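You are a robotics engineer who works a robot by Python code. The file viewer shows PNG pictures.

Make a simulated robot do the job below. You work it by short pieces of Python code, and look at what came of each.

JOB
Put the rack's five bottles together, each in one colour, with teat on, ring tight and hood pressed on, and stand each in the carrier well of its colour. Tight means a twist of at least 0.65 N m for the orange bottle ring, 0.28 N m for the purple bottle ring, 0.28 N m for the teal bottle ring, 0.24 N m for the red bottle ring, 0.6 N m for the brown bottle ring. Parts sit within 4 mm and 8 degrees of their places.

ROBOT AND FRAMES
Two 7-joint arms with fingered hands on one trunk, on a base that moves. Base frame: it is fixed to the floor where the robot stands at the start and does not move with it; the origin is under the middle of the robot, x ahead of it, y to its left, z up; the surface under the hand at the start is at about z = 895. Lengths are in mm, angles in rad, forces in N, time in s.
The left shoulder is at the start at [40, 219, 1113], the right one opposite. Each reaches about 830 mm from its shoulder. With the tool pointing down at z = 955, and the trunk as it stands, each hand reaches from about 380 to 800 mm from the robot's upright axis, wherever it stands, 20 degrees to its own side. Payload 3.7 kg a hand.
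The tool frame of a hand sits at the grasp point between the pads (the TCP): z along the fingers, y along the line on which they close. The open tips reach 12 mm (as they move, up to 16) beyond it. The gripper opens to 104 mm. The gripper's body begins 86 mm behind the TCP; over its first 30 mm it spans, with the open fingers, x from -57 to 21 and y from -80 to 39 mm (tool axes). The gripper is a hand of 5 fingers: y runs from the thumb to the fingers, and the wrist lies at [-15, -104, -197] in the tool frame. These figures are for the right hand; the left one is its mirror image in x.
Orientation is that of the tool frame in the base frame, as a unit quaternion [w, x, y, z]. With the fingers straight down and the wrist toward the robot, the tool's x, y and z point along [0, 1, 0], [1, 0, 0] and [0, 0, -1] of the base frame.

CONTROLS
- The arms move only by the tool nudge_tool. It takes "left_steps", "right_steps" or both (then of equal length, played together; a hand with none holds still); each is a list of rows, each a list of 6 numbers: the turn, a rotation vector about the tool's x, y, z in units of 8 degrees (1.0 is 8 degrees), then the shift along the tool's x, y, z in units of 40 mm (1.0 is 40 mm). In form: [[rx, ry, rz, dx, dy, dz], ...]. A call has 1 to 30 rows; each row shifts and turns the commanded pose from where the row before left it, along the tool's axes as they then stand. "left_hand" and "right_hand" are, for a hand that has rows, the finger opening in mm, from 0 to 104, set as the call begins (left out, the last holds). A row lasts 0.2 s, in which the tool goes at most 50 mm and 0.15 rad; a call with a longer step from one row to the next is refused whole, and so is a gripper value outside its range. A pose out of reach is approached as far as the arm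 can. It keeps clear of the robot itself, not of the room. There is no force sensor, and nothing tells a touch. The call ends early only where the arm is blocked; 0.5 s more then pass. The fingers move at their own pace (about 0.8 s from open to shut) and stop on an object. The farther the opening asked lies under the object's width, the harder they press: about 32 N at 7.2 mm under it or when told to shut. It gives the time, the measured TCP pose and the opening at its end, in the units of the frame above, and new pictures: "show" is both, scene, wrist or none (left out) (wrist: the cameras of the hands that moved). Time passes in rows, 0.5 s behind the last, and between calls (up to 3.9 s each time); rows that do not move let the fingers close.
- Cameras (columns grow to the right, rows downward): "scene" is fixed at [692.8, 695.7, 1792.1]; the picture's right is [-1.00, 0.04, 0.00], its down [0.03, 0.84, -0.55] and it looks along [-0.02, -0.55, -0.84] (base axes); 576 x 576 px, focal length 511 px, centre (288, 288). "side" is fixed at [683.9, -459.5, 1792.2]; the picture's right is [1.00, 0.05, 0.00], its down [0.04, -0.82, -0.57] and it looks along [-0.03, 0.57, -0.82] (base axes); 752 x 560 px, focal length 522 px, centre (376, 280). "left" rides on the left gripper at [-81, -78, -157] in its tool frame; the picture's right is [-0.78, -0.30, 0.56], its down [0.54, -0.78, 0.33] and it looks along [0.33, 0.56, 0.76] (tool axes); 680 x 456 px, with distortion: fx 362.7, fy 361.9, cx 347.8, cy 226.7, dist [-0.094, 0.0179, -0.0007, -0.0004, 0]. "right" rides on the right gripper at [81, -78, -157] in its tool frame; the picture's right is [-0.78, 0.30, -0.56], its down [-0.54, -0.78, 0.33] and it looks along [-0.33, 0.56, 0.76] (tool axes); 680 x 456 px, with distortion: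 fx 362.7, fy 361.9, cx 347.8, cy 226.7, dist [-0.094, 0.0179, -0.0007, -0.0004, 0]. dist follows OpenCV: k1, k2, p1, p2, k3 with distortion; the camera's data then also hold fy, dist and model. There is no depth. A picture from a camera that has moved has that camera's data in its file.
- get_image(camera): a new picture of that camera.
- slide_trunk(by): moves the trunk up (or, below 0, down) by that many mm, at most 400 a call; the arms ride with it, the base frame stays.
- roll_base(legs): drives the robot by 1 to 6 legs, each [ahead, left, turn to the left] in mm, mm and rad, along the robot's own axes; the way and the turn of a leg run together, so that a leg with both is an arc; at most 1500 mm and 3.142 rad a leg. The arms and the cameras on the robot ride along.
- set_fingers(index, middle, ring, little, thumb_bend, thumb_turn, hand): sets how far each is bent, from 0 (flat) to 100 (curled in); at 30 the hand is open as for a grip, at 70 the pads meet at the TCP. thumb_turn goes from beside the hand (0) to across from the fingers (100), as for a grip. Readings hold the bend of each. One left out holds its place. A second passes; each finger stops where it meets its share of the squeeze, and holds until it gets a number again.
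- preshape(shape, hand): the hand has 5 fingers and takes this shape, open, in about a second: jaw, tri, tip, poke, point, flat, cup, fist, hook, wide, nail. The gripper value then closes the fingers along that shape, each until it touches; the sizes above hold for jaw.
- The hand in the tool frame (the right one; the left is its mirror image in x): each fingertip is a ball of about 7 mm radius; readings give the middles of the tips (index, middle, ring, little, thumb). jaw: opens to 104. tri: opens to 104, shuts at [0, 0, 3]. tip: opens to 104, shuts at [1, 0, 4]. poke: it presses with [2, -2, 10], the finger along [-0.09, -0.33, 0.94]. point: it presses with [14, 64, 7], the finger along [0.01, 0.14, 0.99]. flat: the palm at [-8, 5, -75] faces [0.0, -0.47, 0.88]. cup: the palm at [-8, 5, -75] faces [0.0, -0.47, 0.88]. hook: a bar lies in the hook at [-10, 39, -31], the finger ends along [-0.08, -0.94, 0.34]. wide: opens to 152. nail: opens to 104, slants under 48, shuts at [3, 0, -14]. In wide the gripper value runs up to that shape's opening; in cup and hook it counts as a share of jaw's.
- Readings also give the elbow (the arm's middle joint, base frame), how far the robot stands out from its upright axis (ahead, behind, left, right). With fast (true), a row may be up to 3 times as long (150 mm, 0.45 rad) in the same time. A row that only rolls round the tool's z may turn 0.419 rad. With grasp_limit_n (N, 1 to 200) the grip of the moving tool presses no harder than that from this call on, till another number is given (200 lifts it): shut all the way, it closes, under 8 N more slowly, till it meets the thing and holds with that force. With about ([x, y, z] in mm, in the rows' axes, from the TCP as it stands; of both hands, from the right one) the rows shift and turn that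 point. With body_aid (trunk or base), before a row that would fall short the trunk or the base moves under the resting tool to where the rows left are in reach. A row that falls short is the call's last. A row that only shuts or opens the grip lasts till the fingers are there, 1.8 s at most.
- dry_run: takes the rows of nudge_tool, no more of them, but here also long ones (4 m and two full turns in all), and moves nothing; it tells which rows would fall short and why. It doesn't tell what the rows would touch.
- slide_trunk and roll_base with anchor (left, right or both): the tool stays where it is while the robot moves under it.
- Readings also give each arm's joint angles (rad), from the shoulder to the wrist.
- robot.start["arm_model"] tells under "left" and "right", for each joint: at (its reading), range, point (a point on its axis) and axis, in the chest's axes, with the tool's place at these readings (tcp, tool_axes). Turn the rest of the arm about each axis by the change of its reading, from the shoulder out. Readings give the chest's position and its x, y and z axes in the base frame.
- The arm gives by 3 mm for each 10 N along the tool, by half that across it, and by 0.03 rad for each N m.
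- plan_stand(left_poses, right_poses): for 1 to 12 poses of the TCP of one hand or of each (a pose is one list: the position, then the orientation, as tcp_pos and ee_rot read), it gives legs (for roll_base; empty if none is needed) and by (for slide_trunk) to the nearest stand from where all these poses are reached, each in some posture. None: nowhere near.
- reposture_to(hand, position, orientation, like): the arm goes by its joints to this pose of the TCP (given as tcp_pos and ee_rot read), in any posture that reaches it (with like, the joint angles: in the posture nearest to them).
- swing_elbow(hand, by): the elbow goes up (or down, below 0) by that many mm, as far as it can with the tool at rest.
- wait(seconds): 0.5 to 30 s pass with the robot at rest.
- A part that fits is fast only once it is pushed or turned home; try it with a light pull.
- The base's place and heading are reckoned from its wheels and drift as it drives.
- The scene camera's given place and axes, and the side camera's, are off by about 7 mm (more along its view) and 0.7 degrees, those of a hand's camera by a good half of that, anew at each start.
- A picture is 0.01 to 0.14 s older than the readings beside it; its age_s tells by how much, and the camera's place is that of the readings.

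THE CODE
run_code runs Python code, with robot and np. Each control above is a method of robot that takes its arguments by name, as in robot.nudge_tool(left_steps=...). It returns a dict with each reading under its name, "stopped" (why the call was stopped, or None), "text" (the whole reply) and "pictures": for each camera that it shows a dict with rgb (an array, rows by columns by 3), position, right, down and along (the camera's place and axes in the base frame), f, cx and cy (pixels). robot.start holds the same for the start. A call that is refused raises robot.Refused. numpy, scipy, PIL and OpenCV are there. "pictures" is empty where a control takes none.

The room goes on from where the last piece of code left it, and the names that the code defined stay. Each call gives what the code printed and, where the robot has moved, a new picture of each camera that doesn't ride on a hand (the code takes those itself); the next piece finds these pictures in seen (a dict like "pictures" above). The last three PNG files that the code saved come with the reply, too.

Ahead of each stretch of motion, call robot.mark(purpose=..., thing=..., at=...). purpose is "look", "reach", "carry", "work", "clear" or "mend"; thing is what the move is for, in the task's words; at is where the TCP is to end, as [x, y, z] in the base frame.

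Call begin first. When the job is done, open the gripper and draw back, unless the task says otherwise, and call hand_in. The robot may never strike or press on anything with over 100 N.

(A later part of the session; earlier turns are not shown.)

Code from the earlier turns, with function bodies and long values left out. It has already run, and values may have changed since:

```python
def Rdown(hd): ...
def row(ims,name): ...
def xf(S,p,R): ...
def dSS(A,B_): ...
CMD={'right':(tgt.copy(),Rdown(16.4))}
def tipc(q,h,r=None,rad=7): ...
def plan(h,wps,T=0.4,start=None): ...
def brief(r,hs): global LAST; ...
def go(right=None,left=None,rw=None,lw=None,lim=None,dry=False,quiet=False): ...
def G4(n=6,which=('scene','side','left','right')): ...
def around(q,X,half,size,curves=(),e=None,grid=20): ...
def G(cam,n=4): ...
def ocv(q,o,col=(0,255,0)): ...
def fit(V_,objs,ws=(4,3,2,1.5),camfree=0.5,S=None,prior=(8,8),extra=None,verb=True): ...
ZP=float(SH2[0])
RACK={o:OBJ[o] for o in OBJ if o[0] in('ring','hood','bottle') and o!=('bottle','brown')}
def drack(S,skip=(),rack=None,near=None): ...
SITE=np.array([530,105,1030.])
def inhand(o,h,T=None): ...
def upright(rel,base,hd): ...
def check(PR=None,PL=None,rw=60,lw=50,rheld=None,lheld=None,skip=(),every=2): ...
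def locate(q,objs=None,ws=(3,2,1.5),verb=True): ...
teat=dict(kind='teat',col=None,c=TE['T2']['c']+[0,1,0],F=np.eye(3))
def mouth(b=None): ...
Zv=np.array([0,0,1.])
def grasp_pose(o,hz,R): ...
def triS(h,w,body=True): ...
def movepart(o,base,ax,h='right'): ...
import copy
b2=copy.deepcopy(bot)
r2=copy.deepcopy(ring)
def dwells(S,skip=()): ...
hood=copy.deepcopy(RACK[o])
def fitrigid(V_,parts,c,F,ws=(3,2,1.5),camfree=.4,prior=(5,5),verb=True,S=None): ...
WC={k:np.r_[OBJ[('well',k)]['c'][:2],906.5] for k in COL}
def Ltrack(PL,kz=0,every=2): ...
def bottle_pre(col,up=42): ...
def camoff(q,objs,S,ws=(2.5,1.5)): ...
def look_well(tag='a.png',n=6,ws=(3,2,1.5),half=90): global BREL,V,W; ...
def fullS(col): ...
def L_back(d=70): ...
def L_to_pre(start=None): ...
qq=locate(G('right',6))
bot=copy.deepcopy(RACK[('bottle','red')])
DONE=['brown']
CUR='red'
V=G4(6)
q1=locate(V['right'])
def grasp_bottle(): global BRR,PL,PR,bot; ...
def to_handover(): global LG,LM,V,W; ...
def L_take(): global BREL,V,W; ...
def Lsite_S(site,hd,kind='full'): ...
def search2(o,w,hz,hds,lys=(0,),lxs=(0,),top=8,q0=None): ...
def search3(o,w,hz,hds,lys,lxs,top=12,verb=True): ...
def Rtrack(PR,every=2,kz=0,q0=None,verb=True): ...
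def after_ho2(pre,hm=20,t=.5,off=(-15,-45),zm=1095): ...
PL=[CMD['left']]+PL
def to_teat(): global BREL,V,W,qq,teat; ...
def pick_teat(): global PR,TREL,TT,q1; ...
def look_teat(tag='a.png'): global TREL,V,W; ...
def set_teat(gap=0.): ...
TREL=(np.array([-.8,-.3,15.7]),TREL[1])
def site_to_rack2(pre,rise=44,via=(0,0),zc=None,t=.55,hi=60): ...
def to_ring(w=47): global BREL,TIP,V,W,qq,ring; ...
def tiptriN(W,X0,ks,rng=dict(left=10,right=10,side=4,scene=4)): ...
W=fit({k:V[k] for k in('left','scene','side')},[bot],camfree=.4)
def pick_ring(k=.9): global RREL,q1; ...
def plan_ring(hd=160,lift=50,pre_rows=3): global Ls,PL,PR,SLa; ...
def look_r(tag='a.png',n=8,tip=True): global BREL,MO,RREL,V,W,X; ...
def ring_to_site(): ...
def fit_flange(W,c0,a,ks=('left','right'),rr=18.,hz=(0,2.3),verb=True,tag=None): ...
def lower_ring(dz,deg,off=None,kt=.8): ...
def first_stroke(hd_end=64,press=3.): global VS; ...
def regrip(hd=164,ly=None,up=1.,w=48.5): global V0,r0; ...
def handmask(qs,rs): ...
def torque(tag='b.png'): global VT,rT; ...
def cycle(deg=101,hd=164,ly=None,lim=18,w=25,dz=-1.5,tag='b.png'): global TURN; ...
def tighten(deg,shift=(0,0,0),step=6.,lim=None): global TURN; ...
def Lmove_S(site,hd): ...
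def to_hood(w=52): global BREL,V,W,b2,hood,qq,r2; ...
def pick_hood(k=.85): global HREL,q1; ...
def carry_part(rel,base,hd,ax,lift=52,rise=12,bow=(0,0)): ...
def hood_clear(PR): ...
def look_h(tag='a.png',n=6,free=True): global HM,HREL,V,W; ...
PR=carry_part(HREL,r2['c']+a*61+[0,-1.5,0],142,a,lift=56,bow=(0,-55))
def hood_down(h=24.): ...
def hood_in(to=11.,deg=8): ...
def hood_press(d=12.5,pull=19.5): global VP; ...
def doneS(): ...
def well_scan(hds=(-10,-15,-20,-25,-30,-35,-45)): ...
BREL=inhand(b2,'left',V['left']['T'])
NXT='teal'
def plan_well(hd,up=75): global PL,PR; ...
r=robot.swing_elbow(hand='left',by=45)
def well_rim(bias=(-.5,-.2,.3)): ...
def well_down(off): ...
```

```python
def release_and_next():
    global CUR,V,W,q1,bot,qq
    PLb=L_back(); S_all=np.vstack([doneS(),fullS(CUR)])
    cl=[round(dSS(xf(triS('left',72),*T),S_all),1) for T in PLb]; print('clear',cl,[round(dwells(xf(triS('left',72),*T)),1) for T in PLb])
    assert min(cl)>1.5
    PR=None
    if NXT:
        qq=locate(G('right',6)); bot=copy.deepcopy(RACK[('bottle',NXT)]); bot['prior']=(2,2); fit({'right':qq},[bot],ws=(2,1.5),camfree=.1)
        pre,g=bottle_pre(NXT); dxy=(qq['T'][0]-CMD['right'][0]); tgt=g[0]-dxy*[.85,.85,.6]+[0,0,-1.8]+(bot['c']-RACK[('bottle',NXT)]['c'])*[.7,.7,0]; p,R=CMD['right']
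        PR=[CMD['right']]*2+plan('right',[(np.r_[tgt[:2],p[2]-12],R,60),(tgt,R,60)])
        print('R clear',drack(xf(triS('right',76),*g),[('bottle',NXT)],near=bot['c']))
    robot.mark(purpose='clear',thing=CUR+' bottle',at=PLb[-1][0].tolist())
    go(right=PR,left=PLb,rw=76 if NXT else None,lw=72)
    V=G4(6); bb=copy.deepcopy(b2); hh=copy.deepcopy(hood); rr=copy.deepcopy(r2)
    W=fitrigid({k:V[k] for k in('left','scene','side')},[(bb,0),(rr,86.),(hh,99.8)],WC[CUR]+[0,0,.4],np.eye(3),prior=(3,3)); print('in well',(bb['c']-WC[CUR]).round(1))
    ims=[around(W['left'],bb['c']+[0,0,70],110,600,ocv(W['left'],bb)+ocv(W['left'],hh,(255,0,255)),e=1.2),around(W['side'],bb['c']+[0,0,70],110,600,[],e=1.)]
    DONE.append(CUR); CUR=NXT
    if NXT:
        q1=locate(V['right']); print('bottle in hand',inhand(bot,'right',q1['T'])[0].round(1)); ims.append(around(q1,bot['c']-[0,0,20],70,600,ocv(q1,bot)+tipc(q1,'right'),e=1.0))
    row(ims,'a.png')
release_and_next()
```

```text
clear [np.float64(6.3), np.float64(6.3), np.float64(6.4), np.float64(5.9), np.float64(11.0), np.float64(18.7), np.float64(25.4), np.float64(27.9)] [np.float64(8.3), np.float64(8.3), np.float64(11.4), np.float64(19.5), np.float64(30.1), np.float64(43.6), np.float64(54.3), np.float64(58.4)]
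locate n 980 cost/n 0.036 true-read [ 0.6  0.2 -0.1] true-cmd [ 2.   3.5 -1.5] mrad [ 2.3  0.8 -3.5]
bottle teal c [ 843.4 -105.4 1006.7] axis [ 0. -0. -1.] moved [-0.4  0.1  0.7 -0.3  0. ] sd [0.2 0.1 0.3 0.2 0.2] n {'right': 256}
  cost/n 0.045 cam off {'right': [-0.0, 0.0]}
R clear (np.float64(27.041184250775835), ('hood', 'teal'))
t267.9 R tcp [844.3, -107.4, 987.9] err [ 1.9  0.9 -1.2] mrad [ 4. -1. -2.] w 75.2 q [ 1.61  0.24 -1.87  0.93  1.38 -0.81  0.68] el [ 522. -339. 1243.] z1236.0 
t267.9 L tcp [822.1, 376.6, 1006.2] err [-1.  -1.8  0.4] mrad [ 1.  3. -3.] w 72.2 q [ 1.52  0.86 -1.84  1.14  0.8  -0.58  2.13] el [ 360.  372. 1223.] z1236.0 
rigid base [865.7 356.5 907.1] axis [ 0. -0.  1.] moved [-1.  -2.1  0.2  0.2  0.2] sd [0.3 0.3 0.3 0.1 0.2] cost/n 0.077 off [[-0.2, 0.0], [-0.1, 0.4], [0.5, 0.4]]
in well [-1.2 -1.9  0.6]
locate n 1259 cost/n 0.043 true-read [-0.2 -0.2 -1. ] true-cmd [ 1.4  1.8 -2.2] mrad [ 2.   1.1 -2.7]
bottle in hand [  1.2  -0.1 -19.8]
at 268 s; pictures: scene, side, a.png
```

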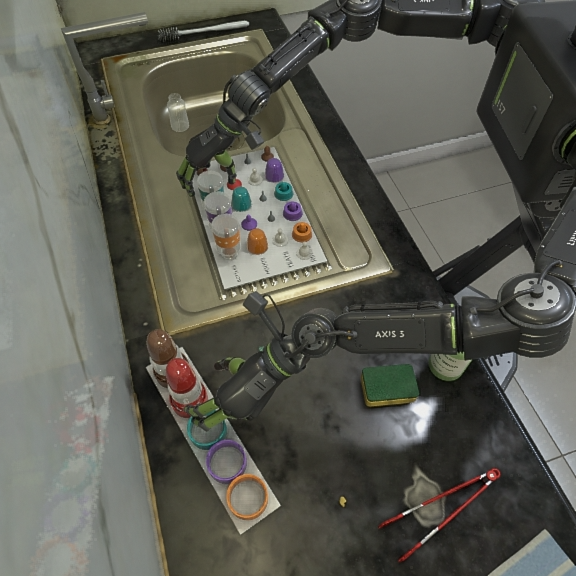

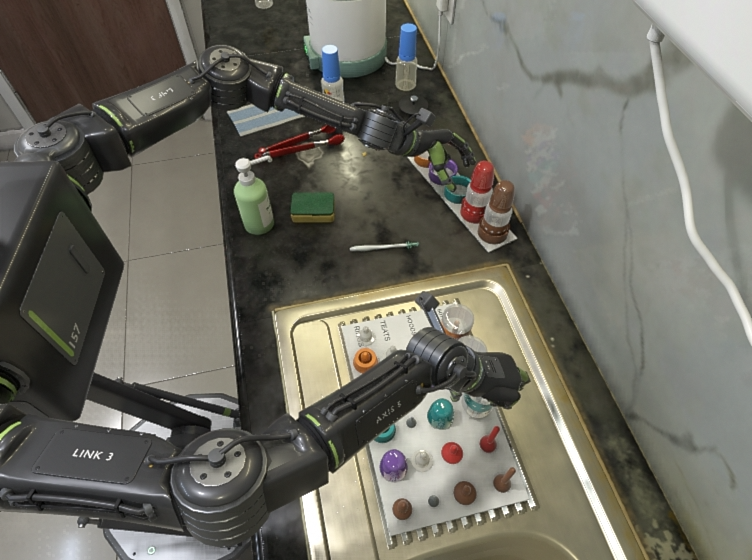

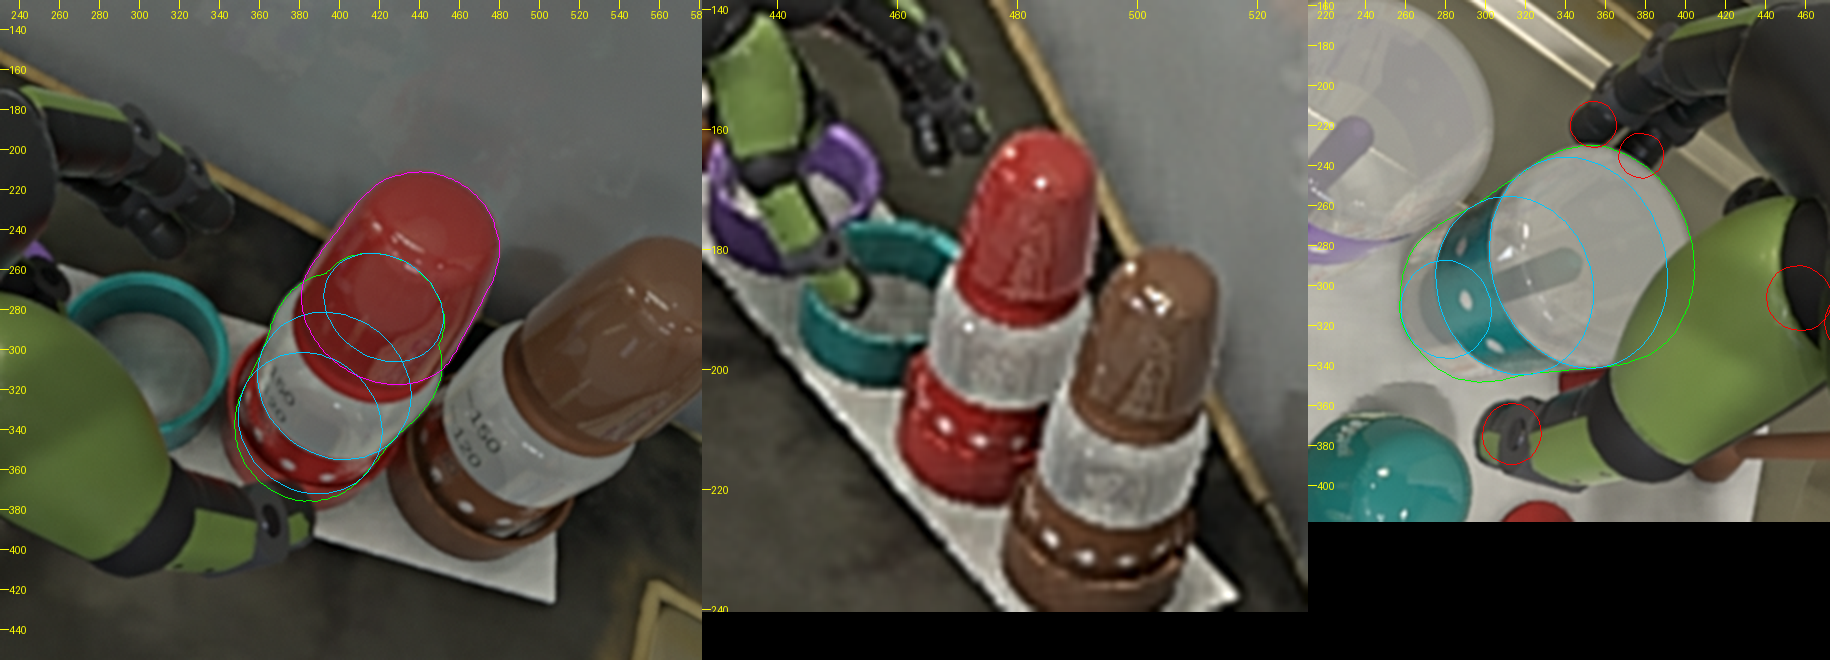

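```python
grasp_bottle(); print(Rtrack(PR,verb=False)); print('done',[round(dSS(xf(triS('left',80),*T),doneS())) for T in PL][:10]); go(right=PR,left=PL,dry=True);
```

```text
t269.4 R tcp [844.1, -108.8, 987.6] err [ 1.7 -0.5 -1.5] mrad [ 2. -1. -2.] w 45.7 q [ 1.61  0.24 -1.87  0.93  1.38 -0.81  0.68] el [ 525. -337. 1242.] z1236.0 
   tips [9.4, 32.5, 4.2] [-8.8, 31.4, 2.4] [-0.5, -31.5, 3.4] [50.0, 51.0, 99.0, 100.0, 55.0, 100.0]
locate n 1167 cost/n 0.052 true-read [-0.7  0.7 -0.9] true-cmd [ 0.6  1.7 -2.1] mrad [ 0.8  1.5 -4.8]
bottle teal c [ 844.2 -104.2 1006.7] axis [-0.01 -0.01 -1.  ] moved [-0.1  1.2  0.7 -0.3 -0.5] sd [0.2 0.1 0.3 0.1 0.1] n {'right': 258}
  cost/n 0.081 cam off {'right': [0.0, 0.0]}
[  2.    1.8 -19.7] [-0.   -0.01  1.  ]
30 rows
  R-L [339, 349, 354, 344, 336, 324, 304, 282, 263, 245, 226, 206, 193, 175, 162, 152, 143, 134, 126, 115, 108, 102, 98, 95, 92, 89, 85, 75, 66, 63]
  R-rack [-29, -29, -29, -20, 0, 22, 29, 36, 44, 53, 59, 63, 66, 69, 73, 78, 83, 89, 95, 101, 105, 111, 117, 124, 133, 143, 153, 165, 166, 166]
  L-rack 183  disp 74  chest 68  mgR 26  mgL 29  ikerr 0
  end R [ 2.35  0.16 -2.3   2.12  0.27 -0.45 -0.4 ] [ 445. -324. 1448.] L [ 1.55  1.1  -1.58  1.43  2.57 -1.26  1.64] [ 296.  412. 1233.]
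(np.float64(0.09933046268540813), np.float64(0.2637847520987986), np.float64(6.815035656920563e-09), array([ 2.35,  0.16, -2.3 ,  2.12,  0.27, -0.45, -0.4 ]), array([ 444.77, -324.03, 1447.83]), np.float64(-0.44900482867473357))
done [30, 32, 42, 61, 82, 101, 118, 135, 152, 172]
every row is in reach
left fingertips at the last pose, as now bent (base frame): [[634.0, 154.0, 1099.0], [616.0, 153.0, 1098.0], [593.0, 215.0, 1141.0], [580.0, 221.0, 1140.0], [618.0, 163.0, 1185.0]]
right fingertips at the last pose, as now bent (base frame): [[600.0, 53.0, 1113.0], [589.0, 65.0, 1122.0], [541.0, 22.0, 1164.0], [531.0, 25.0, 1169.0], [611.0, 37.0, 1175.0]]
at 269 s; pictures: scene, side
```

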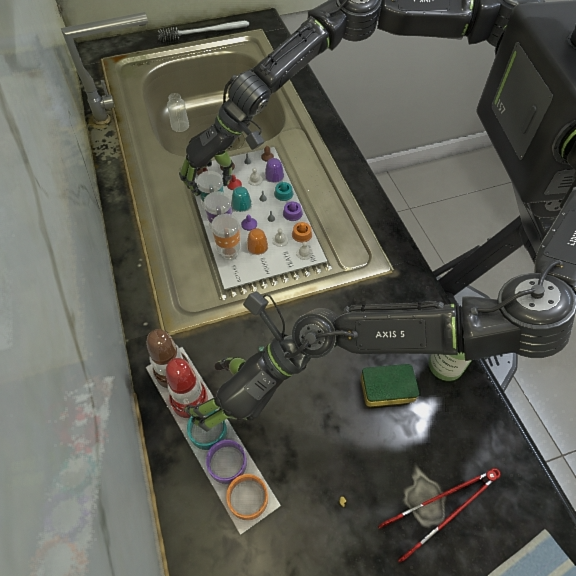

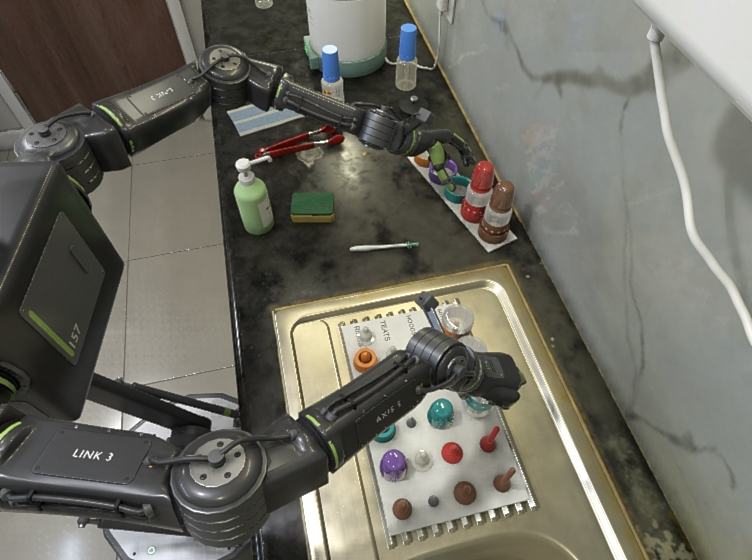

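```python
import inspect
names=['to_handover','L_take','after_ho2','to_teat','pick_teat','carry_part','look_teat','set_teat','site_to_rack2','to_ring','pick_ring','plan_ring','ring_to_site','lower_ring','first_stroke','cycle','tighten','to_hood','pick_hood','hood_down','hood_in','hood_press','well_scan','plan_well','look_well','well_rim','well_down','release_and_next','grasp_bottle','search2','search3','locate','go','check','Rtrack','look_r','look_h','R_to_bottle','L_back','Lsite_S']
to_handover()
```

```text
t276.5 R tcp [602.6, 44.8, 1146.5] err [ 2.6  1.4 -3.5] mrad [-0.  2. -7.] w 48.3 q [ 2.28  0.22 -2.21  2.12  0.45 -0.48 -0.64] el [ 455. -343. 1422.] z1229.2 
t276.5 L tcp [618.4, 161.2, 1141.5] err [-3.6 -0.3  0.9] mrad [4. 2. 1.] w 79.7 q [ 1.56  1.12 -1.56  1.46  2.56 -1.27  1.68] el [ 293.  414. 1228.] z1229.2 
bottle teal c [ 587.5   32.8 1144.7] axis [ 0.78  0.63 -0.  ] moved [ 0.8  0.1  0.2  0.9 -0.1] sd [0.2 0.2 0.2 0.1 0.1] n {'scene': 131, 'side': 145, 'left': 264, 'right': 267}
  cost/n 0.055 cam off {'scene': [0.1, -0.0], 'side': [-0.2, -0.7], 'left': [0.1, -0.1], 'right': [-0.1, 0.4]}
L grasp [ 625.7   66.1 1143.7] from [ 622.   161.5 1140.6]
at 277 s; pictures: scene, side, a.png
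```

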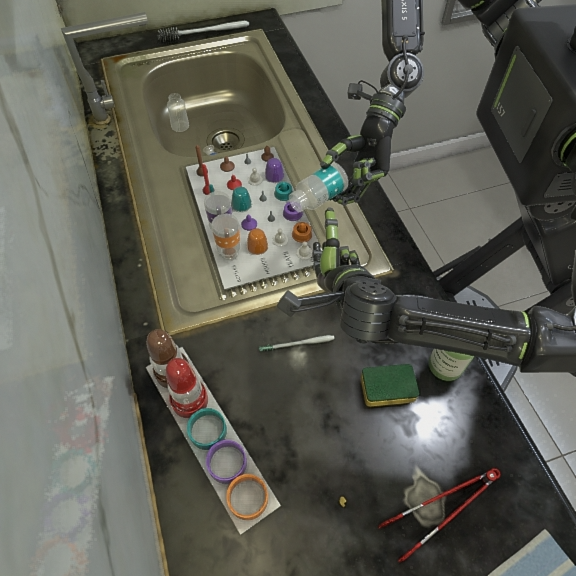

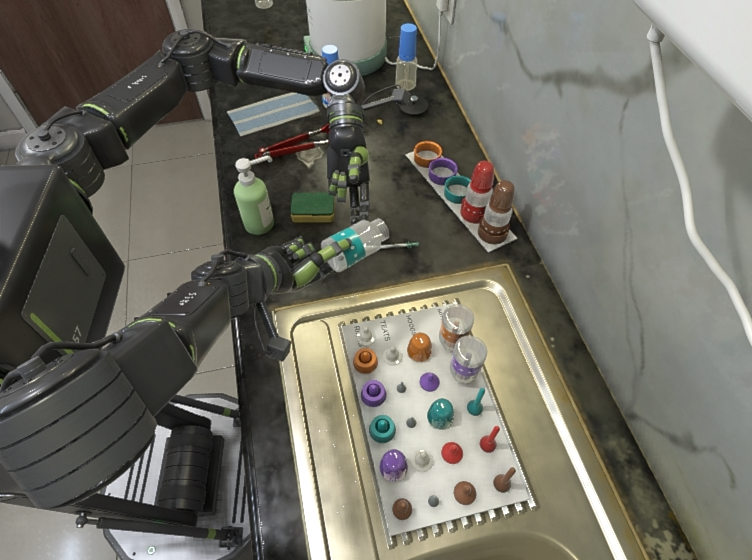

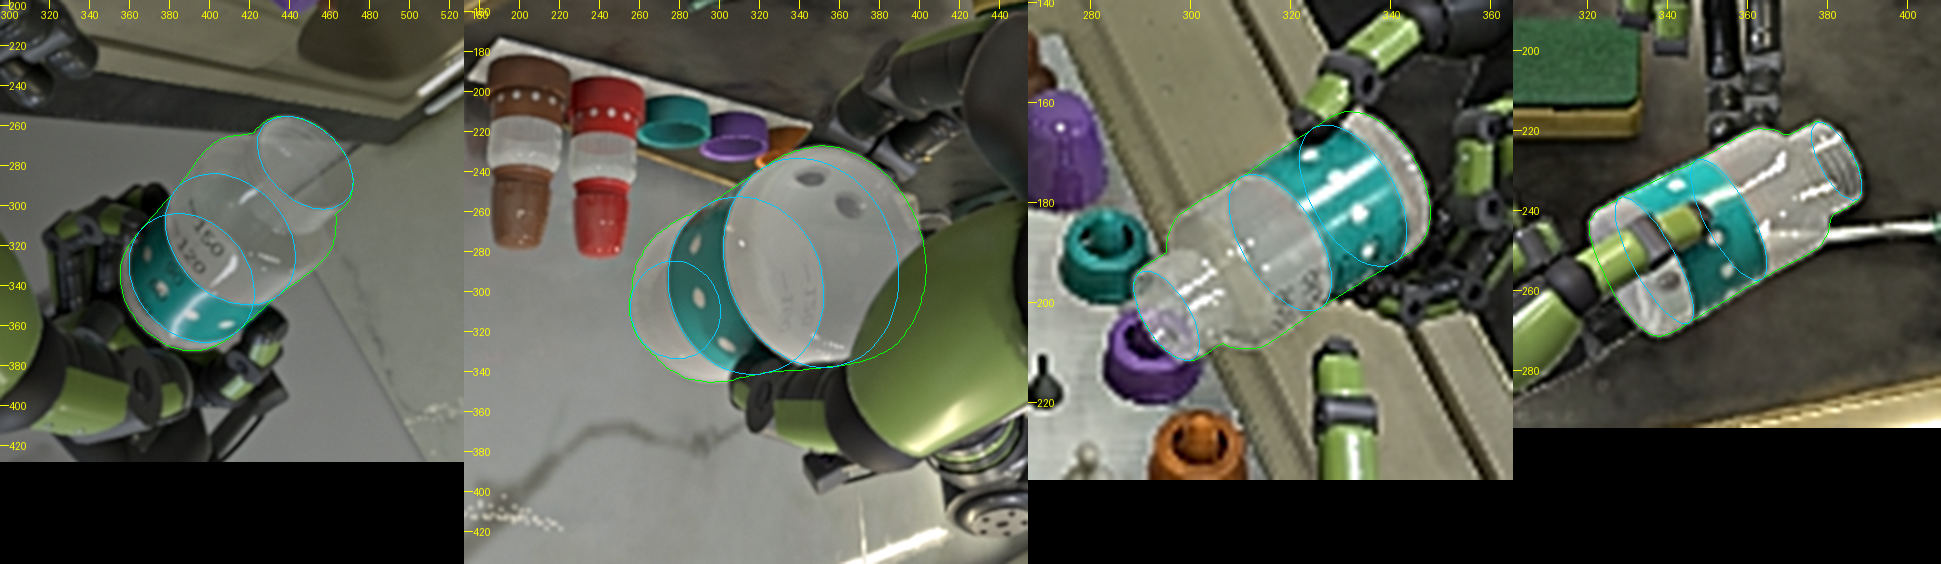

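```python
L_take()
```

```text
t278.6 L tcp [626.8, 66.3, 1143.6] err [-0.8 -0.3  0.3] mrad [ 0.  1. -6.] w 79.7 q [ 1.55  0.99 -1.54  1.59  2.49 -1.08  1.84] el [ 327.  393. 1227.] z1229.2 
bottle axis point in L [ 1.3 -1.5  2.9]
t280.0 L tcp [626.7, 66.7, 1144.1] err [-0.9  0.1  0.8] mrad [ 0. -0. -5.] w 42.2 q [ 1.55  0.99 -1.54  1.59  2.49 -1.08  1.84] el [ 328.  393. 1229.] z1229.2 
   tips [-8.9, 29.8, 3.9] [7.7, 31.9, 3.2] [0.1, -32.4, 2.9] [52.0, 51.0, 99.0, 100.0, 55.0, 100.0]
bottle teal c [ 588.7   31.8 1143.8] axis [0.76 0.65 0.02] moved [ 0.5 -0.5 -0.4  0.7 -0.2] sd [0.2 0.2 0.2 0.1 0.1] n {'scene': 100, 'side': 125, 'left': 152, 'right': 258}
  cost/n 0.054 cam off {'scene': [-0.1, -0.1], 'side': [-0.1, -0.1], 'left': [-0.2, 0.4], 'right': [-0.3, -0.2]}
BREL [38.8  0.6 33.1] [-0.79 -0.02 -0.61]
at 280 s; pictures: scene, side, a.png
```

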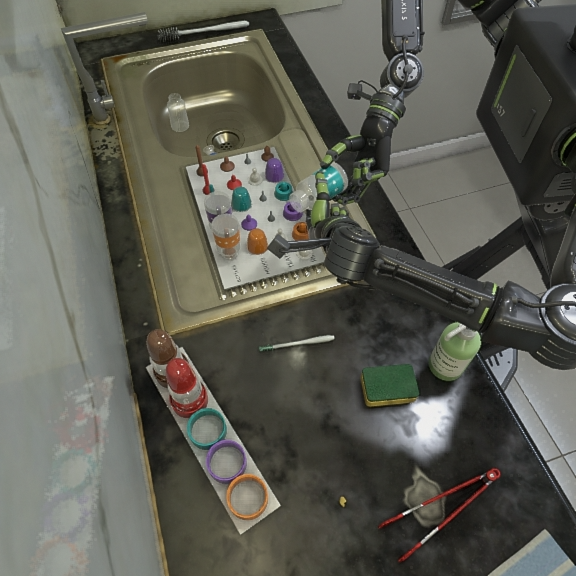

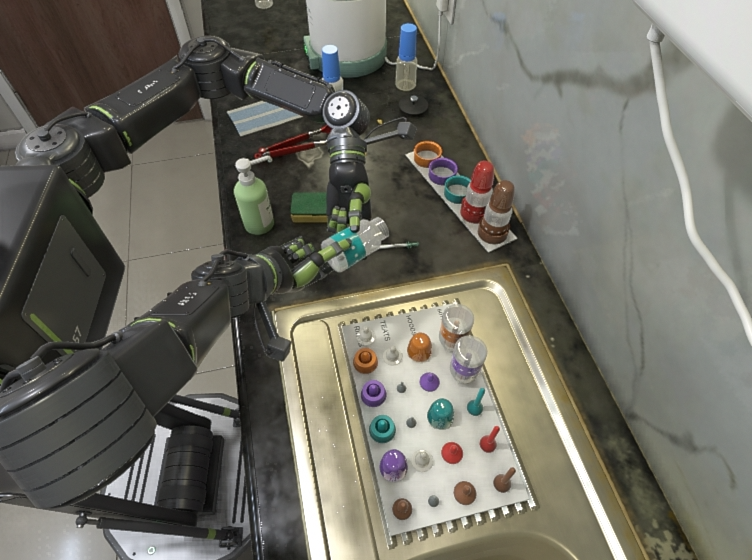

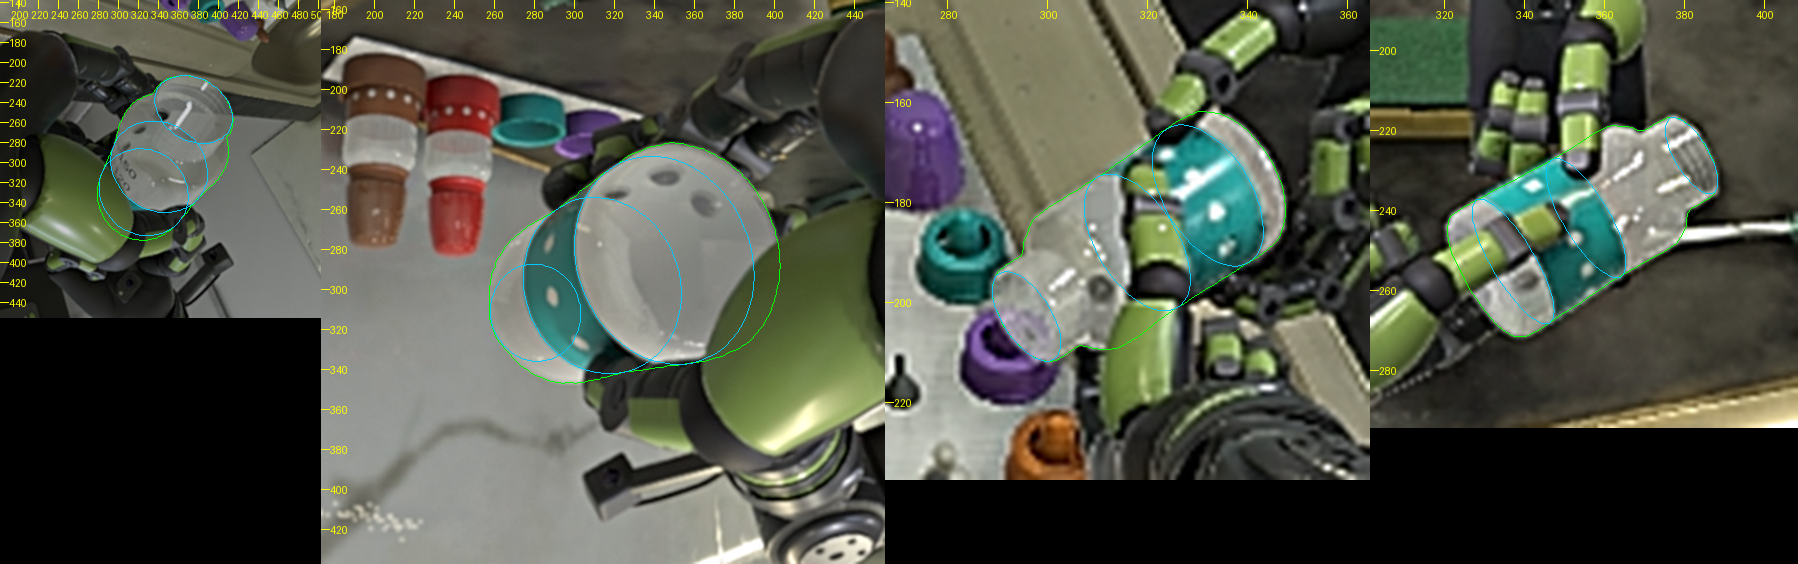

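```python
SLA={'site':Lsite_S(SITE,-120,'bottle')[0]}
TK=('teat','T4')
search2(TK,36,11.5,range(-60,181,15),top=12)
Ls=upright(BREL,SITE,-120)
for hd in (75,90,105):
    GT=grasp_pose(TK,11.5,Rdown(hd)); pre=(GT[0]+[0,0,48],GT[1]); PR,PL=after_ho2(pre,32,.62,(0,10),1080)
    print(hd,len(PR),Rtrack(PR,verb=False))
```

```text
('teat', 'T4') d 15.2 hd 105 lean 0,0 by peg L {'site': 286} q [ 1.27  0.33 -1.15  0.59  1.8  -1.49 -1.58]
  ('teat', 'T4') d 12.3 hd 90 lean 0,0 by ('hood', 'teal') L {'site': 289} q [ 1.21  0.48 -1.17  0.88  1.79 -1.28 -1.23]
  ('teat', 'T4') d 10.3 hd 75 lean 0,0 by ('hood', 'teal') L {'site': 293} q [ 1.2   0.58 -1.24  1.09  1.73 -1.08 -0.88]
  ('teat', 'T4') d 6.6 hd -30 lean 0,0 by ('hood', 'purple') L {'site': 201} q [ 1.18  0.46 -1.33  1.45  0.57 -1.58  1.57]
  ('teat', 'T4') d 4.5 hd 60 lean 0,0 by ('hood', 'purple') L {'site': 299} q [ 1.2   0.66 -1.31  1.26  1.57 -0.92 -0.48]
  ('teat', 'T4') d 3.9 hd -45 lean 0,0 by ('hood', 'purple') L {'site': 194} q [ 1.19  0.37 -1.33  1.34  0.57 -1.72  1.76]
  ('teat', 'T4') d 2.1 hd -60 lean 0,0 by ('hood', 'purple') L {'site': 185} q [ 1.23  0.28 -1.36  1.19  0.64 -1.82  1.96]
  ('teat', 'T4') d -1.5 hd -15 lean 0,0 by ('hood', 'purple') L {'site': 194} q [ 1.19  0.55 -1.37  1.52  0.62 -1.4   1.37]
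  ('teat', 'T4') d -4.6 hd 45 lean 0,0 by ('hood', 'purple') L {'site': 268} q [ 1.22  0.7  -1.38  1.39  1.32 -0.85 -0.01]
  ('teat', 'T4') d -9.0 hd 0 lean 0,0 by ('hood', 'purple') L {'site': 198} q [ 1.25  0.63 -1.45  1.55  0.72 -1.19  1.16]
  ('teat', 'T4') d -9.5 hd 30 lean 0,0 by ('hood', 'purple') L {'site': 238} q [ 1.24  0.71 -1.43  1.49  1.05 -0.88  0.46]
  ('teat', 'T4') d -10.0 hd 15 lean 0,0 by ('hood', 'purple') L {'site': 214} q [ 1.26  0.68 -1.47  1.54  0.85 -1.    0.86]
75 26 (np.float64(0.31286456879304514), np.float64(0.22599852055642744), np.float64(1.8169857954007612e-07), array([ 1.57,  0.62, -1.8 ,  1.14,  2.18, -0.91, -0.93]), array([ 492.62, -454.56, 1225.13]), np.float64(-0.47515042181042183))
90 26 (np.float64(0.3648629587742458), np.float64(0.22596539438703012), np.float64(7.971557887228511e-07), array([ 1.55,  0.53, -1.79,  0.94,  2.32, -1.12, -1.28]), array([ 504.54, -427.19, 1219.84]), np.float64(-0.47515042181042183))
105 26 (np.float64(0.4366070027531606), np.float64(0.2258947906579314), np.float64(4.3911567546734467e-07), array([ 1.53,  0.4 , -1.79,  0.68,  2.39, -1.36, -1.59]), array([ 516.88, -386.6 , 1213.74]), np.float64(-0.47515042181042183))
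at 280 s; pictures: none, as the robot has not moved
```

```python
GT=grasp_pose(TK,11.5,Rdown(88)); pre=(GT[0]+[0,0,48],GT[1]); PR,PL=after_ho2(pre,32,.62,(0,10),1080)
PL=[CMD['left']]+PL
print(Rtrack(PR)); check(PR,PL,rw=72,lw=54,lheld=('bottle',BREL))
go(right=PR,left=PL,dry=True)
```

```text
0 [ 600.   43. 1150.] q [ 2.28  0.23 -2.21  2.12  0.45 -0.48 -0.65] el [ 457. -344. 1425.] mg 35 e 0.0
2 [ 595.   40. 1150.] q [ 2.29  0.24 -2.21  2.15  0.45 -0.49 -0.64] el [ 456. -347. 1426.] mg 35 e 0.0
4 [ 575.   17. 1148.] q [ 2.29  0.3  -2.2   2.26  0.43 -0.57 -0.61] el [ 454. -368. 1424.] mg 25 e 0.0
6 [ 586.   -3. 1139.] q [ 2.21  0.37 -2.15  2.29  0.46 -0.67 -0.49] el [ 466. -385. 1402.] mg 23 e 0.0
8 [ 603.  -22. 1128.] q [ 2.13  0.42 -2.1   2.27  0.5  -0.75 -0.34] el [ 476. -400. 1378.] mg 24 e 0.0
10 [ 621.  -42. 1118.] q [ 2.06  0.47 -2.05  2.24  0.55 -0.82 -0.19] el [ 481. -413. 1358.] mg 27 e 0.0
12 [ 638.  -61. 1107.] q [ 2.    0.51 -2.01  2.19  0.61 -0.86 -0.05] el [ 484. -425. 1341.] mg 32 e 0.0
14 [ 656.  -80. 1096.] q [ 1.95  0.55 -1.97  2.13  0.7  -0.88  0.08] el [ 485. -436. 1327.] mg 38 e 0.0
16 [ 673.  -99. 1085.] q [ 1.91  0.59 -1.93  2.06  0.79 -0.88  0.19] el [ 484. -446. 1315.] mg 46 e 0.0
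18 [ 694. -126. 1065.] q [ 1.91  0.65 -1.96  1.91  1.11 -0.72  0.03] el [ 476. -464. 1311.] mg 61 e 0.0
20 [ 719. -159. 1036.] q [ 1.85  0.67 -1.97  1.61  1.82 -0.67 -0.64] el [ 477. -470. 1294.] mg 59 e 0.0
22 [ 743. -191. 1007.] q [ 1.66  0.61 -1.82  1.19  2.22 -0.98 -1.09] el [ 493. -452. 1249.] mg 64 e 0.0
24 [ 751. -202.  975.] q [ 1.56  0.55 -1.79  0.98  2.3  -1.09 -1.22] el [ 503. -432. 1224.] mg 56 e 0.0
25 [ 751. -202.  969.] q [ 1.55  0.54 -1.79  0.97  2.3  -1.09 -1.23] el [ 503. -432. 1221.] mg 56 e 0.0
(np.float64(0.357494956476029), np.float64(0.22597320477010818), np.float64(6.595999241546816e-07), array([ 1.55,  0.54, -1.79,  0.97,  2.3 , -1.09, -1.23]), array([ 502.86, -431.51, 1220.53]), np.float64(-0.47515042181042183))
26 rows
  R-L [2, 2, 2, 8, 17, 18, 12, 8, 10, 14, 21, 28, 41, 58, 75, 94, 113, 135, 158, 186, 214, 242, 268, 285, 290, 291]
  R-rack [162, 162, 163, 167, 170, 167, 161, 155, 150, 146, 142, 138, 134, 131, 129, 128, 126, 114, 101, 91, 75, 61, 49, 36, 27, 24]
  L-rack 140  disp 62  chest 54  mgR 23  mgL 37  ikerr 0
  end R [ 1.55  0.54 -1.79  0.97  2.3  -1.09 -1.23] [ 503. -432. 1221.] L [ 1.22  1.22 -1.25  1.84  2.33 -0.95  0.04] [ 257.  425. 1191.]
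every row is in reach
left fingertips at the last pose, as now bent (base frame): [[553.0, 85.0, 1086.0], [560.0, 94.0, 1073.0], [556.0, 166.0, 1100.0], [560.0, 176.0, 1094.0], [502.0, 120.0, 1081.0]]
right fingertips at the last pose, as now bent (base frame): [[743.0, -167.0, 961.0], [761.0, -168.0, 962.0], [776.0, -205.0, 1032.0], [788.0, -206.0, 1037.0], [749.0, -231.0, 963.0]]
at 280 s; pictures: scene, side
```

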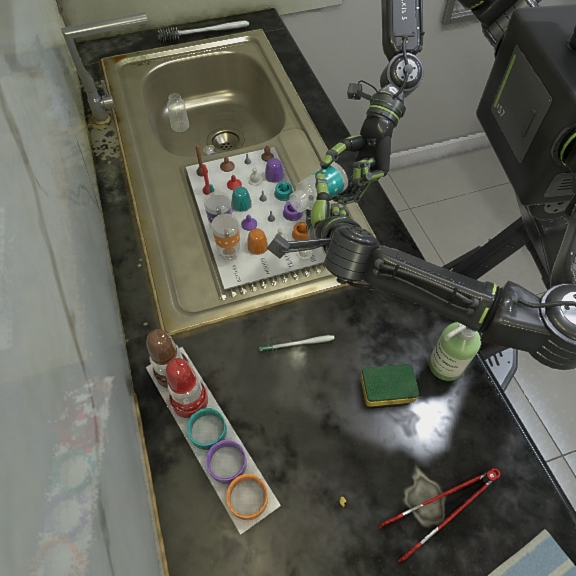

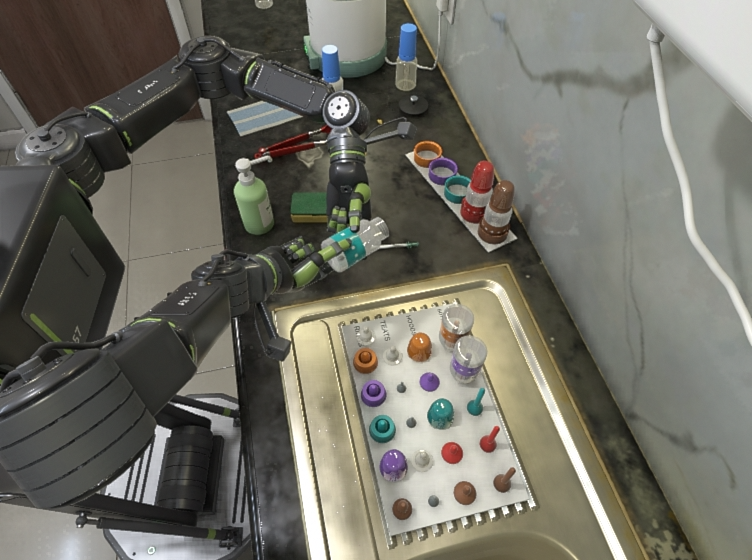

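```python
PR,PL=after_ho2(pre,32,.62,(-8,-8),1080); PL=[CMD['left']]+PL
r_=Rtrack(PR,verb=False); print(r_); check(PR,PL,rw=72,lw=54,lheld=('bottle',BREL))
assert r_[2]<.1 and r_[5]<-.4 and r_[0]<.42 and r_[1]>.15
to_teat()
```

```text
(np.float64(0.3677670628423706), np.float64(0.2174197906474813), np.float64(7.739775655006576e-07), array([ 1.56,  0.54, -1.81,  0.97,  2.32, -1.08, -1.24]), array([ 503.11, -431.05, 1222.71]), np.float64(-0.47515042181042183))
26 rows
  R-L [2, 2, 2, 8, 17, 19, 14, 11, 14, 21, 29, 37, 50, 67, 86, 105, 125, 146, 169, 194, 219, 246, 270, 285, 290, 291]
  R-rack [162, 162, 163, 167, 170, 167, 161, 156, 152, 148, 142, 138, 134, 132, 130, 127, 123, 117, 108, 90, 75, 61, 50, 36, 27, 24]
  L-rack 140  disp 62  chest 54  mgR 22  mgL 37  ikerr 0
  end R [ 1.56  0.54 -1.81  0.97  2.32 -1.08 -1.24] [ 503. -431. 1223.] L [ 1.22  1.22 -1.25  1.84  2.33 -0.95  0.04] [ 257.  425. 1191.]
t286.3 R tcp [751.4, -199.0, 965.9] err [-0.   2.6 -2.8] mrad [-0. -2. -5.] w 74.8 q [ 1.54  0.56 -1.74  1.    2.25 -1.09 -1.2 ] el [ 500. -436. 1212.] z1227.2 
t286.3 L tcp [531.6, 107.1, 1083.4] err [-0.   0.4  2.4] mrad [ 3. -0. -3.] w 41.8 q [ 1.26  1.23 -1.29  1.85  2.35 -0.95  0.04] el [ 252.  427. 1196.] z1227.2 
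locate n 1103 cost/n 0.036 true-read [-0.4  0.5  0.8] true-cmd [-1.3  2.5 -1.8] mrad [ 1.  -0.  -4.1]
teat None c [ 751.7 -201.2  903.1] axis [ 0.   -0.01  1.  ] moved [ 0.3  0.8 -2.1  0.5  0.2] sd [0.4 0.3 0.9 0.3 0.4] n {'right': 103}
  cost/n 0.112 cam off {'right': [0.0, -0.0]}
bottle teal c [ 528.5  103.  1032.1] axis [0.02 0.03 1.  ] moved [-0.1 -1.   0.  -1.2  1.7] sd [0.3 0.3 0.3 0.4 0.1] n {'left': 180, 'scene': 36, 'side': 124}
  cost/n 0.061 cam off {'left': [0.2, -0.3], 'scene': [-0.1, 0.7], 'side': [-0.4, -0.1]}
BREL [37.1  0.9 35.3] [-0.77 -0.02 -0.64] mouth [ 530.59  105.81 1133.35]
at 286 s; pictures: scene, side, a.png
```

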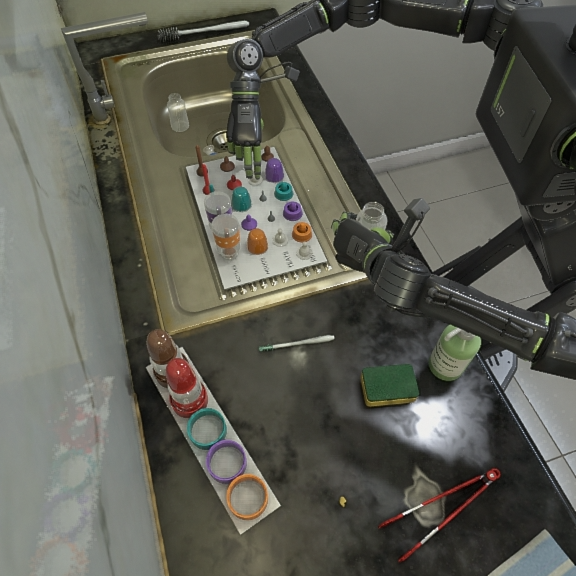

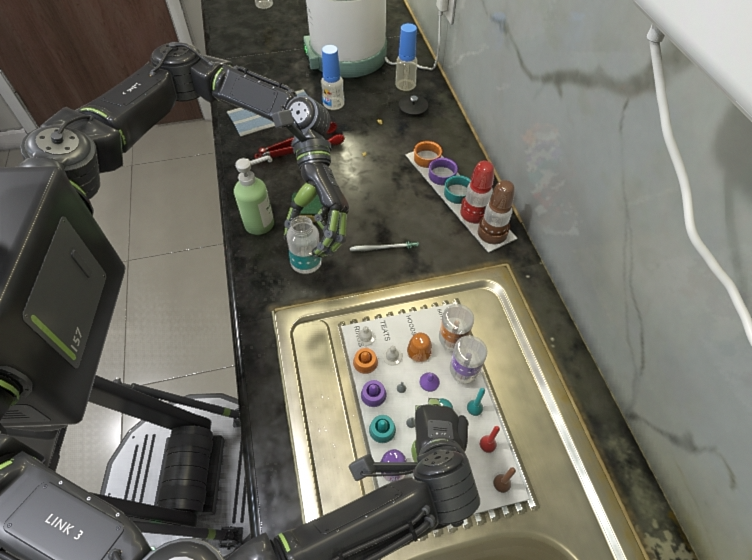

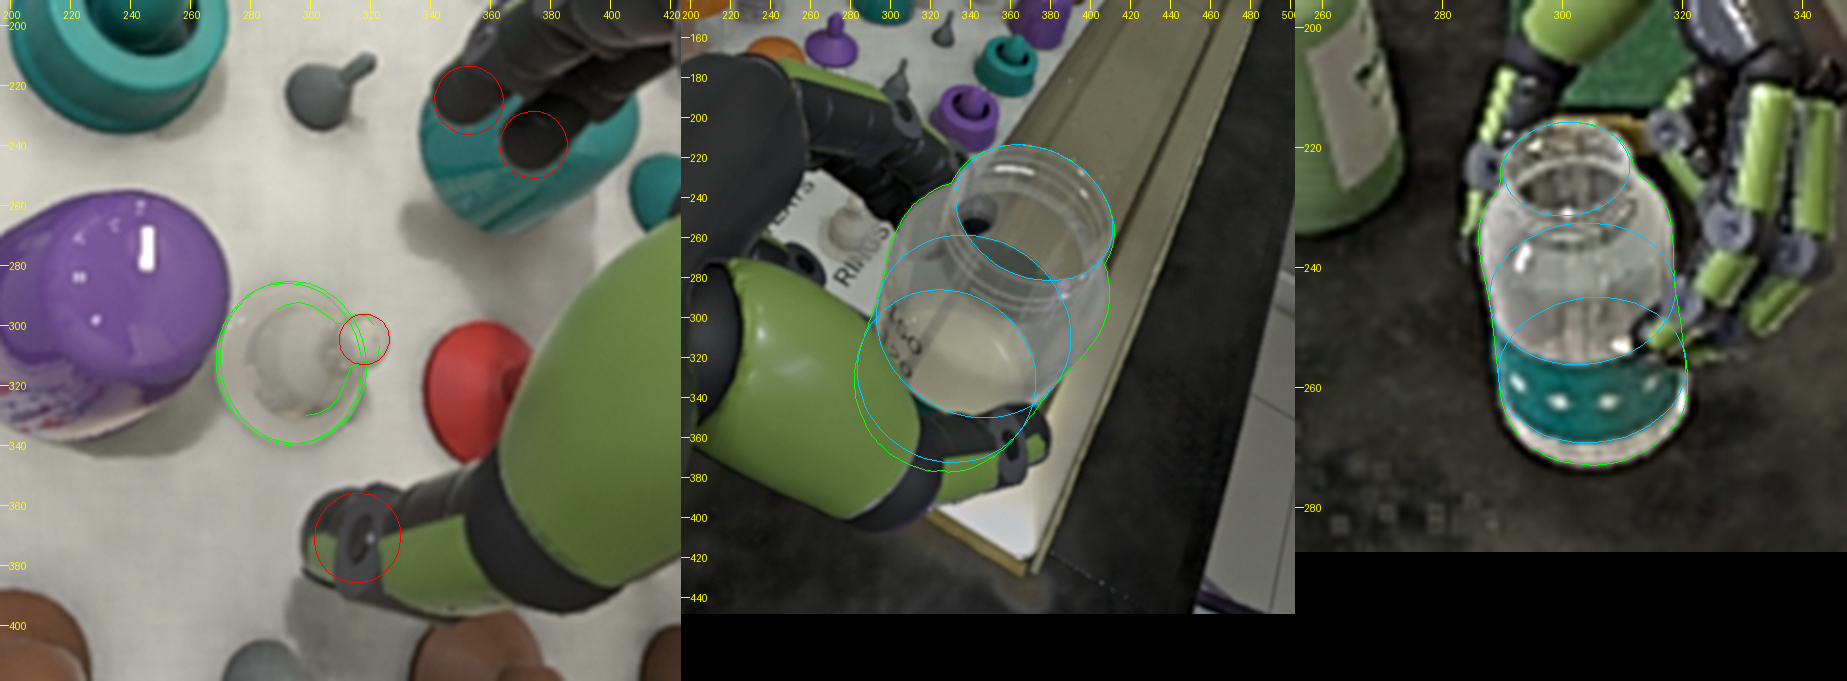

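```python
d_=teat['c']-qq['position']; teat['c']=qq['position']+d_*(ZP-qq['position'][2])/d_[2]; print(teat['c'],RACK[TK]['c'])
pick_teat()
```

```text
[ 750.87 -201.92  905.24] [ 751.39 -202.18  905.24]
t288.2 R tcp [752.5, -203.6, 918.3] err [ 0.3 -0.1 -2.1] mrad [-2. -2. -5.] w 35.4 q [ 1.45  0.52 -1.76  0.92  2.28 -1.04 -1.29] el [ 501. -429. 1193.] z1227.1 
t290.0 R tcp [751.4, -203.0, 917.8] err [-0.8  0.5 -2.6] mrad [-0. -2. -7.] w 19.6 q [ 1.45  0.52 -1.76  0.93  2.28 -1.04 -1.28] el [ 501. -429. 1193.] z1227.1 
   tips [9.2, 16.2, 2.8] [-7.5, 14.4, 2.8] [0.2, -15.0, 2.4] [64.0, 64.0, 100.0, 100.0, 63.0, 100.0]
locate n 1212 cost/n 0.041 true-read [-0.2  0.9 -0.5] true-cmd [-0.7  1.8 -2.5] mrad [ 0.8 -1.3 -5.5]
teat None c [ 752.  -200.4  904.1] axis [-0.03 -0.    1.  ] moved [ 0.5  1.6 -1.2 -0.2 -2. ] sd [0.4 0.4 0.8 0.7 0.4] n {'right': 77}
  cost/n 0.104 cam off {'right': [-0.0, 0.0]}
TREL [-0.5  1.3 13.8] [ 0.03 -0.   -1.  ]
at 290 s; pictures: scene, side, a.png
```

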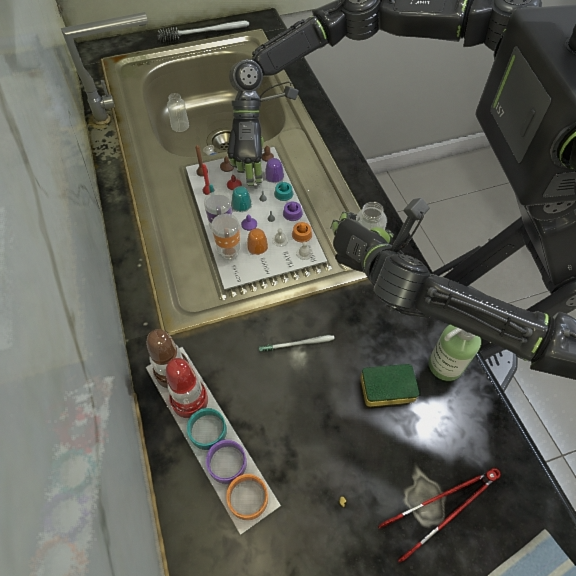

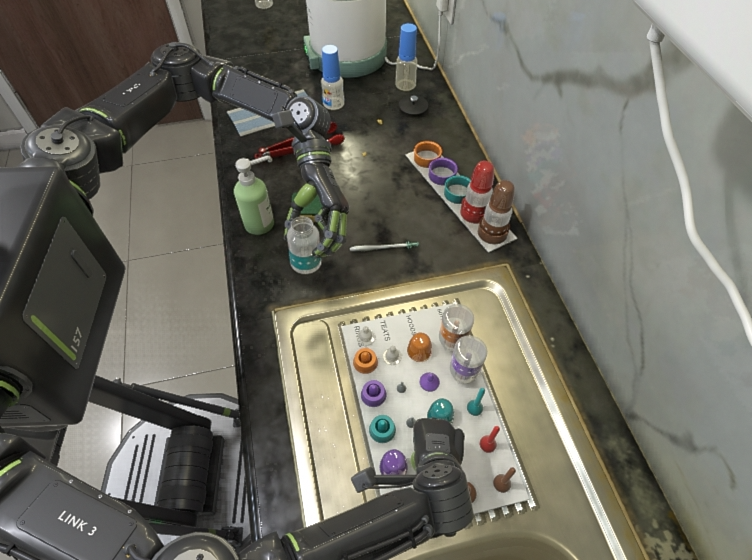

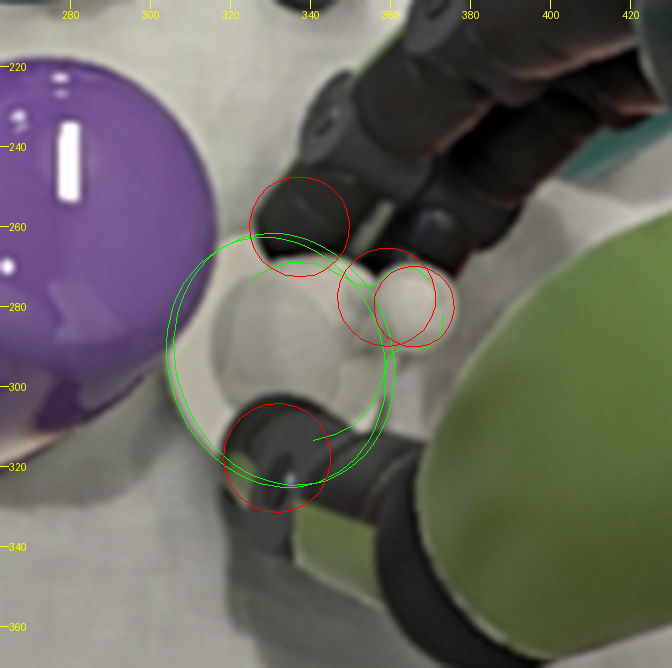

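```python
TREL=(np.array([-0.1,0.6,13.0]),TREL[1])
PR=carry_part(TREL,mouth()+[0,-1.5,10],100,bot['F'][:,2],lift=48)
r_=Rtrack(PR,verb=False); print(r_); check(PR,None,rw=22,lw=54,rheld=('teat',TREL),lheld=('bottle',BREL))
```

```text
(np.float64(0.09052718069964927), np.float64(0.4226506211802923), np.float64(1.215998422313848e-08), array([ 1.98,  0.02, -1.71,  1.32,  2.3 , -1.01, -0.45]), array([ 496.85, -271.89, 1351.47]), np.float64(-1.007870938499814))
17 rows
  R-L [308, 306, 301, 285, 257, 228, 199, 170, 146, 121, 93, 63, 39, 19, 4, -4, -6]
  R-rack [-17, -17, -1, 25, 48, 82, 110, 135, 159, 179, 191, 198, 209, 219, 225, 228, 229]
  L-rack 141  disp 62  chest 120  mgR 42  mgL 51  ikerr 0
  end R [ 1.98  0.02 -1.71  1.32  2.3  -1.01 -0.45] [ 497. -272. 1351.] L [ 1.25  1.22 -1.29  1.84  2.35 -0.95  0.03] [ 256.  424. 1193.]
at 290 s; pictures: none, as the robot has not moved
```

```python
robot.mark(purpose='carry',thing='teat for the '+CUR+' bottle',at=PR[-1][0].tolist())
go(right=PR); look_teat()
```

```text
t294.6 R tcp [532.0, 106.8, 1153.6] err [ 0.8  2.6 -2.7] mrad [ 1. -4.  0.] w 19.1 q [ 1.97  0.02 -1.7   1.33  2.28 -1.   -0.44] el [ 498. -271. 1347.] z1228.4 
teat None c [ 531.4  108.9 1139.1] axis [-0.01  0.01  1.  ] moved [-0.3  0.4 -0.6  0.6 -1.6] sd [0.3 0.3 0.3 0.6 0.5] n {'scene': 10, 'side': 0, 'left': 6, 'right': 78}
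bottle teal c [ 528.8  104.5 1031.6] axis [0.01 0.02 1.  ] moved [ 0.   1.3 -0.5  0.2 -0.4] sd [0.2 0.3 0.4 0.2 0.1] n {'scene': 22, 'side': 50, 'left': 75, 'right': 208}
  cost/n 0.097 cam off {'scene': [0.2, 0.5], 'side': [-0.7, -0.9], 'left': [-0.4, -0.6], 'right': [-0.7, 0.5]}
teat-mouth [1.  2.2 6.3] TREL [-0.4  1.3 13.6] [ 0.06 -0.02 -1.  ]
at 295 s; pictures: scene, side, a.png
```

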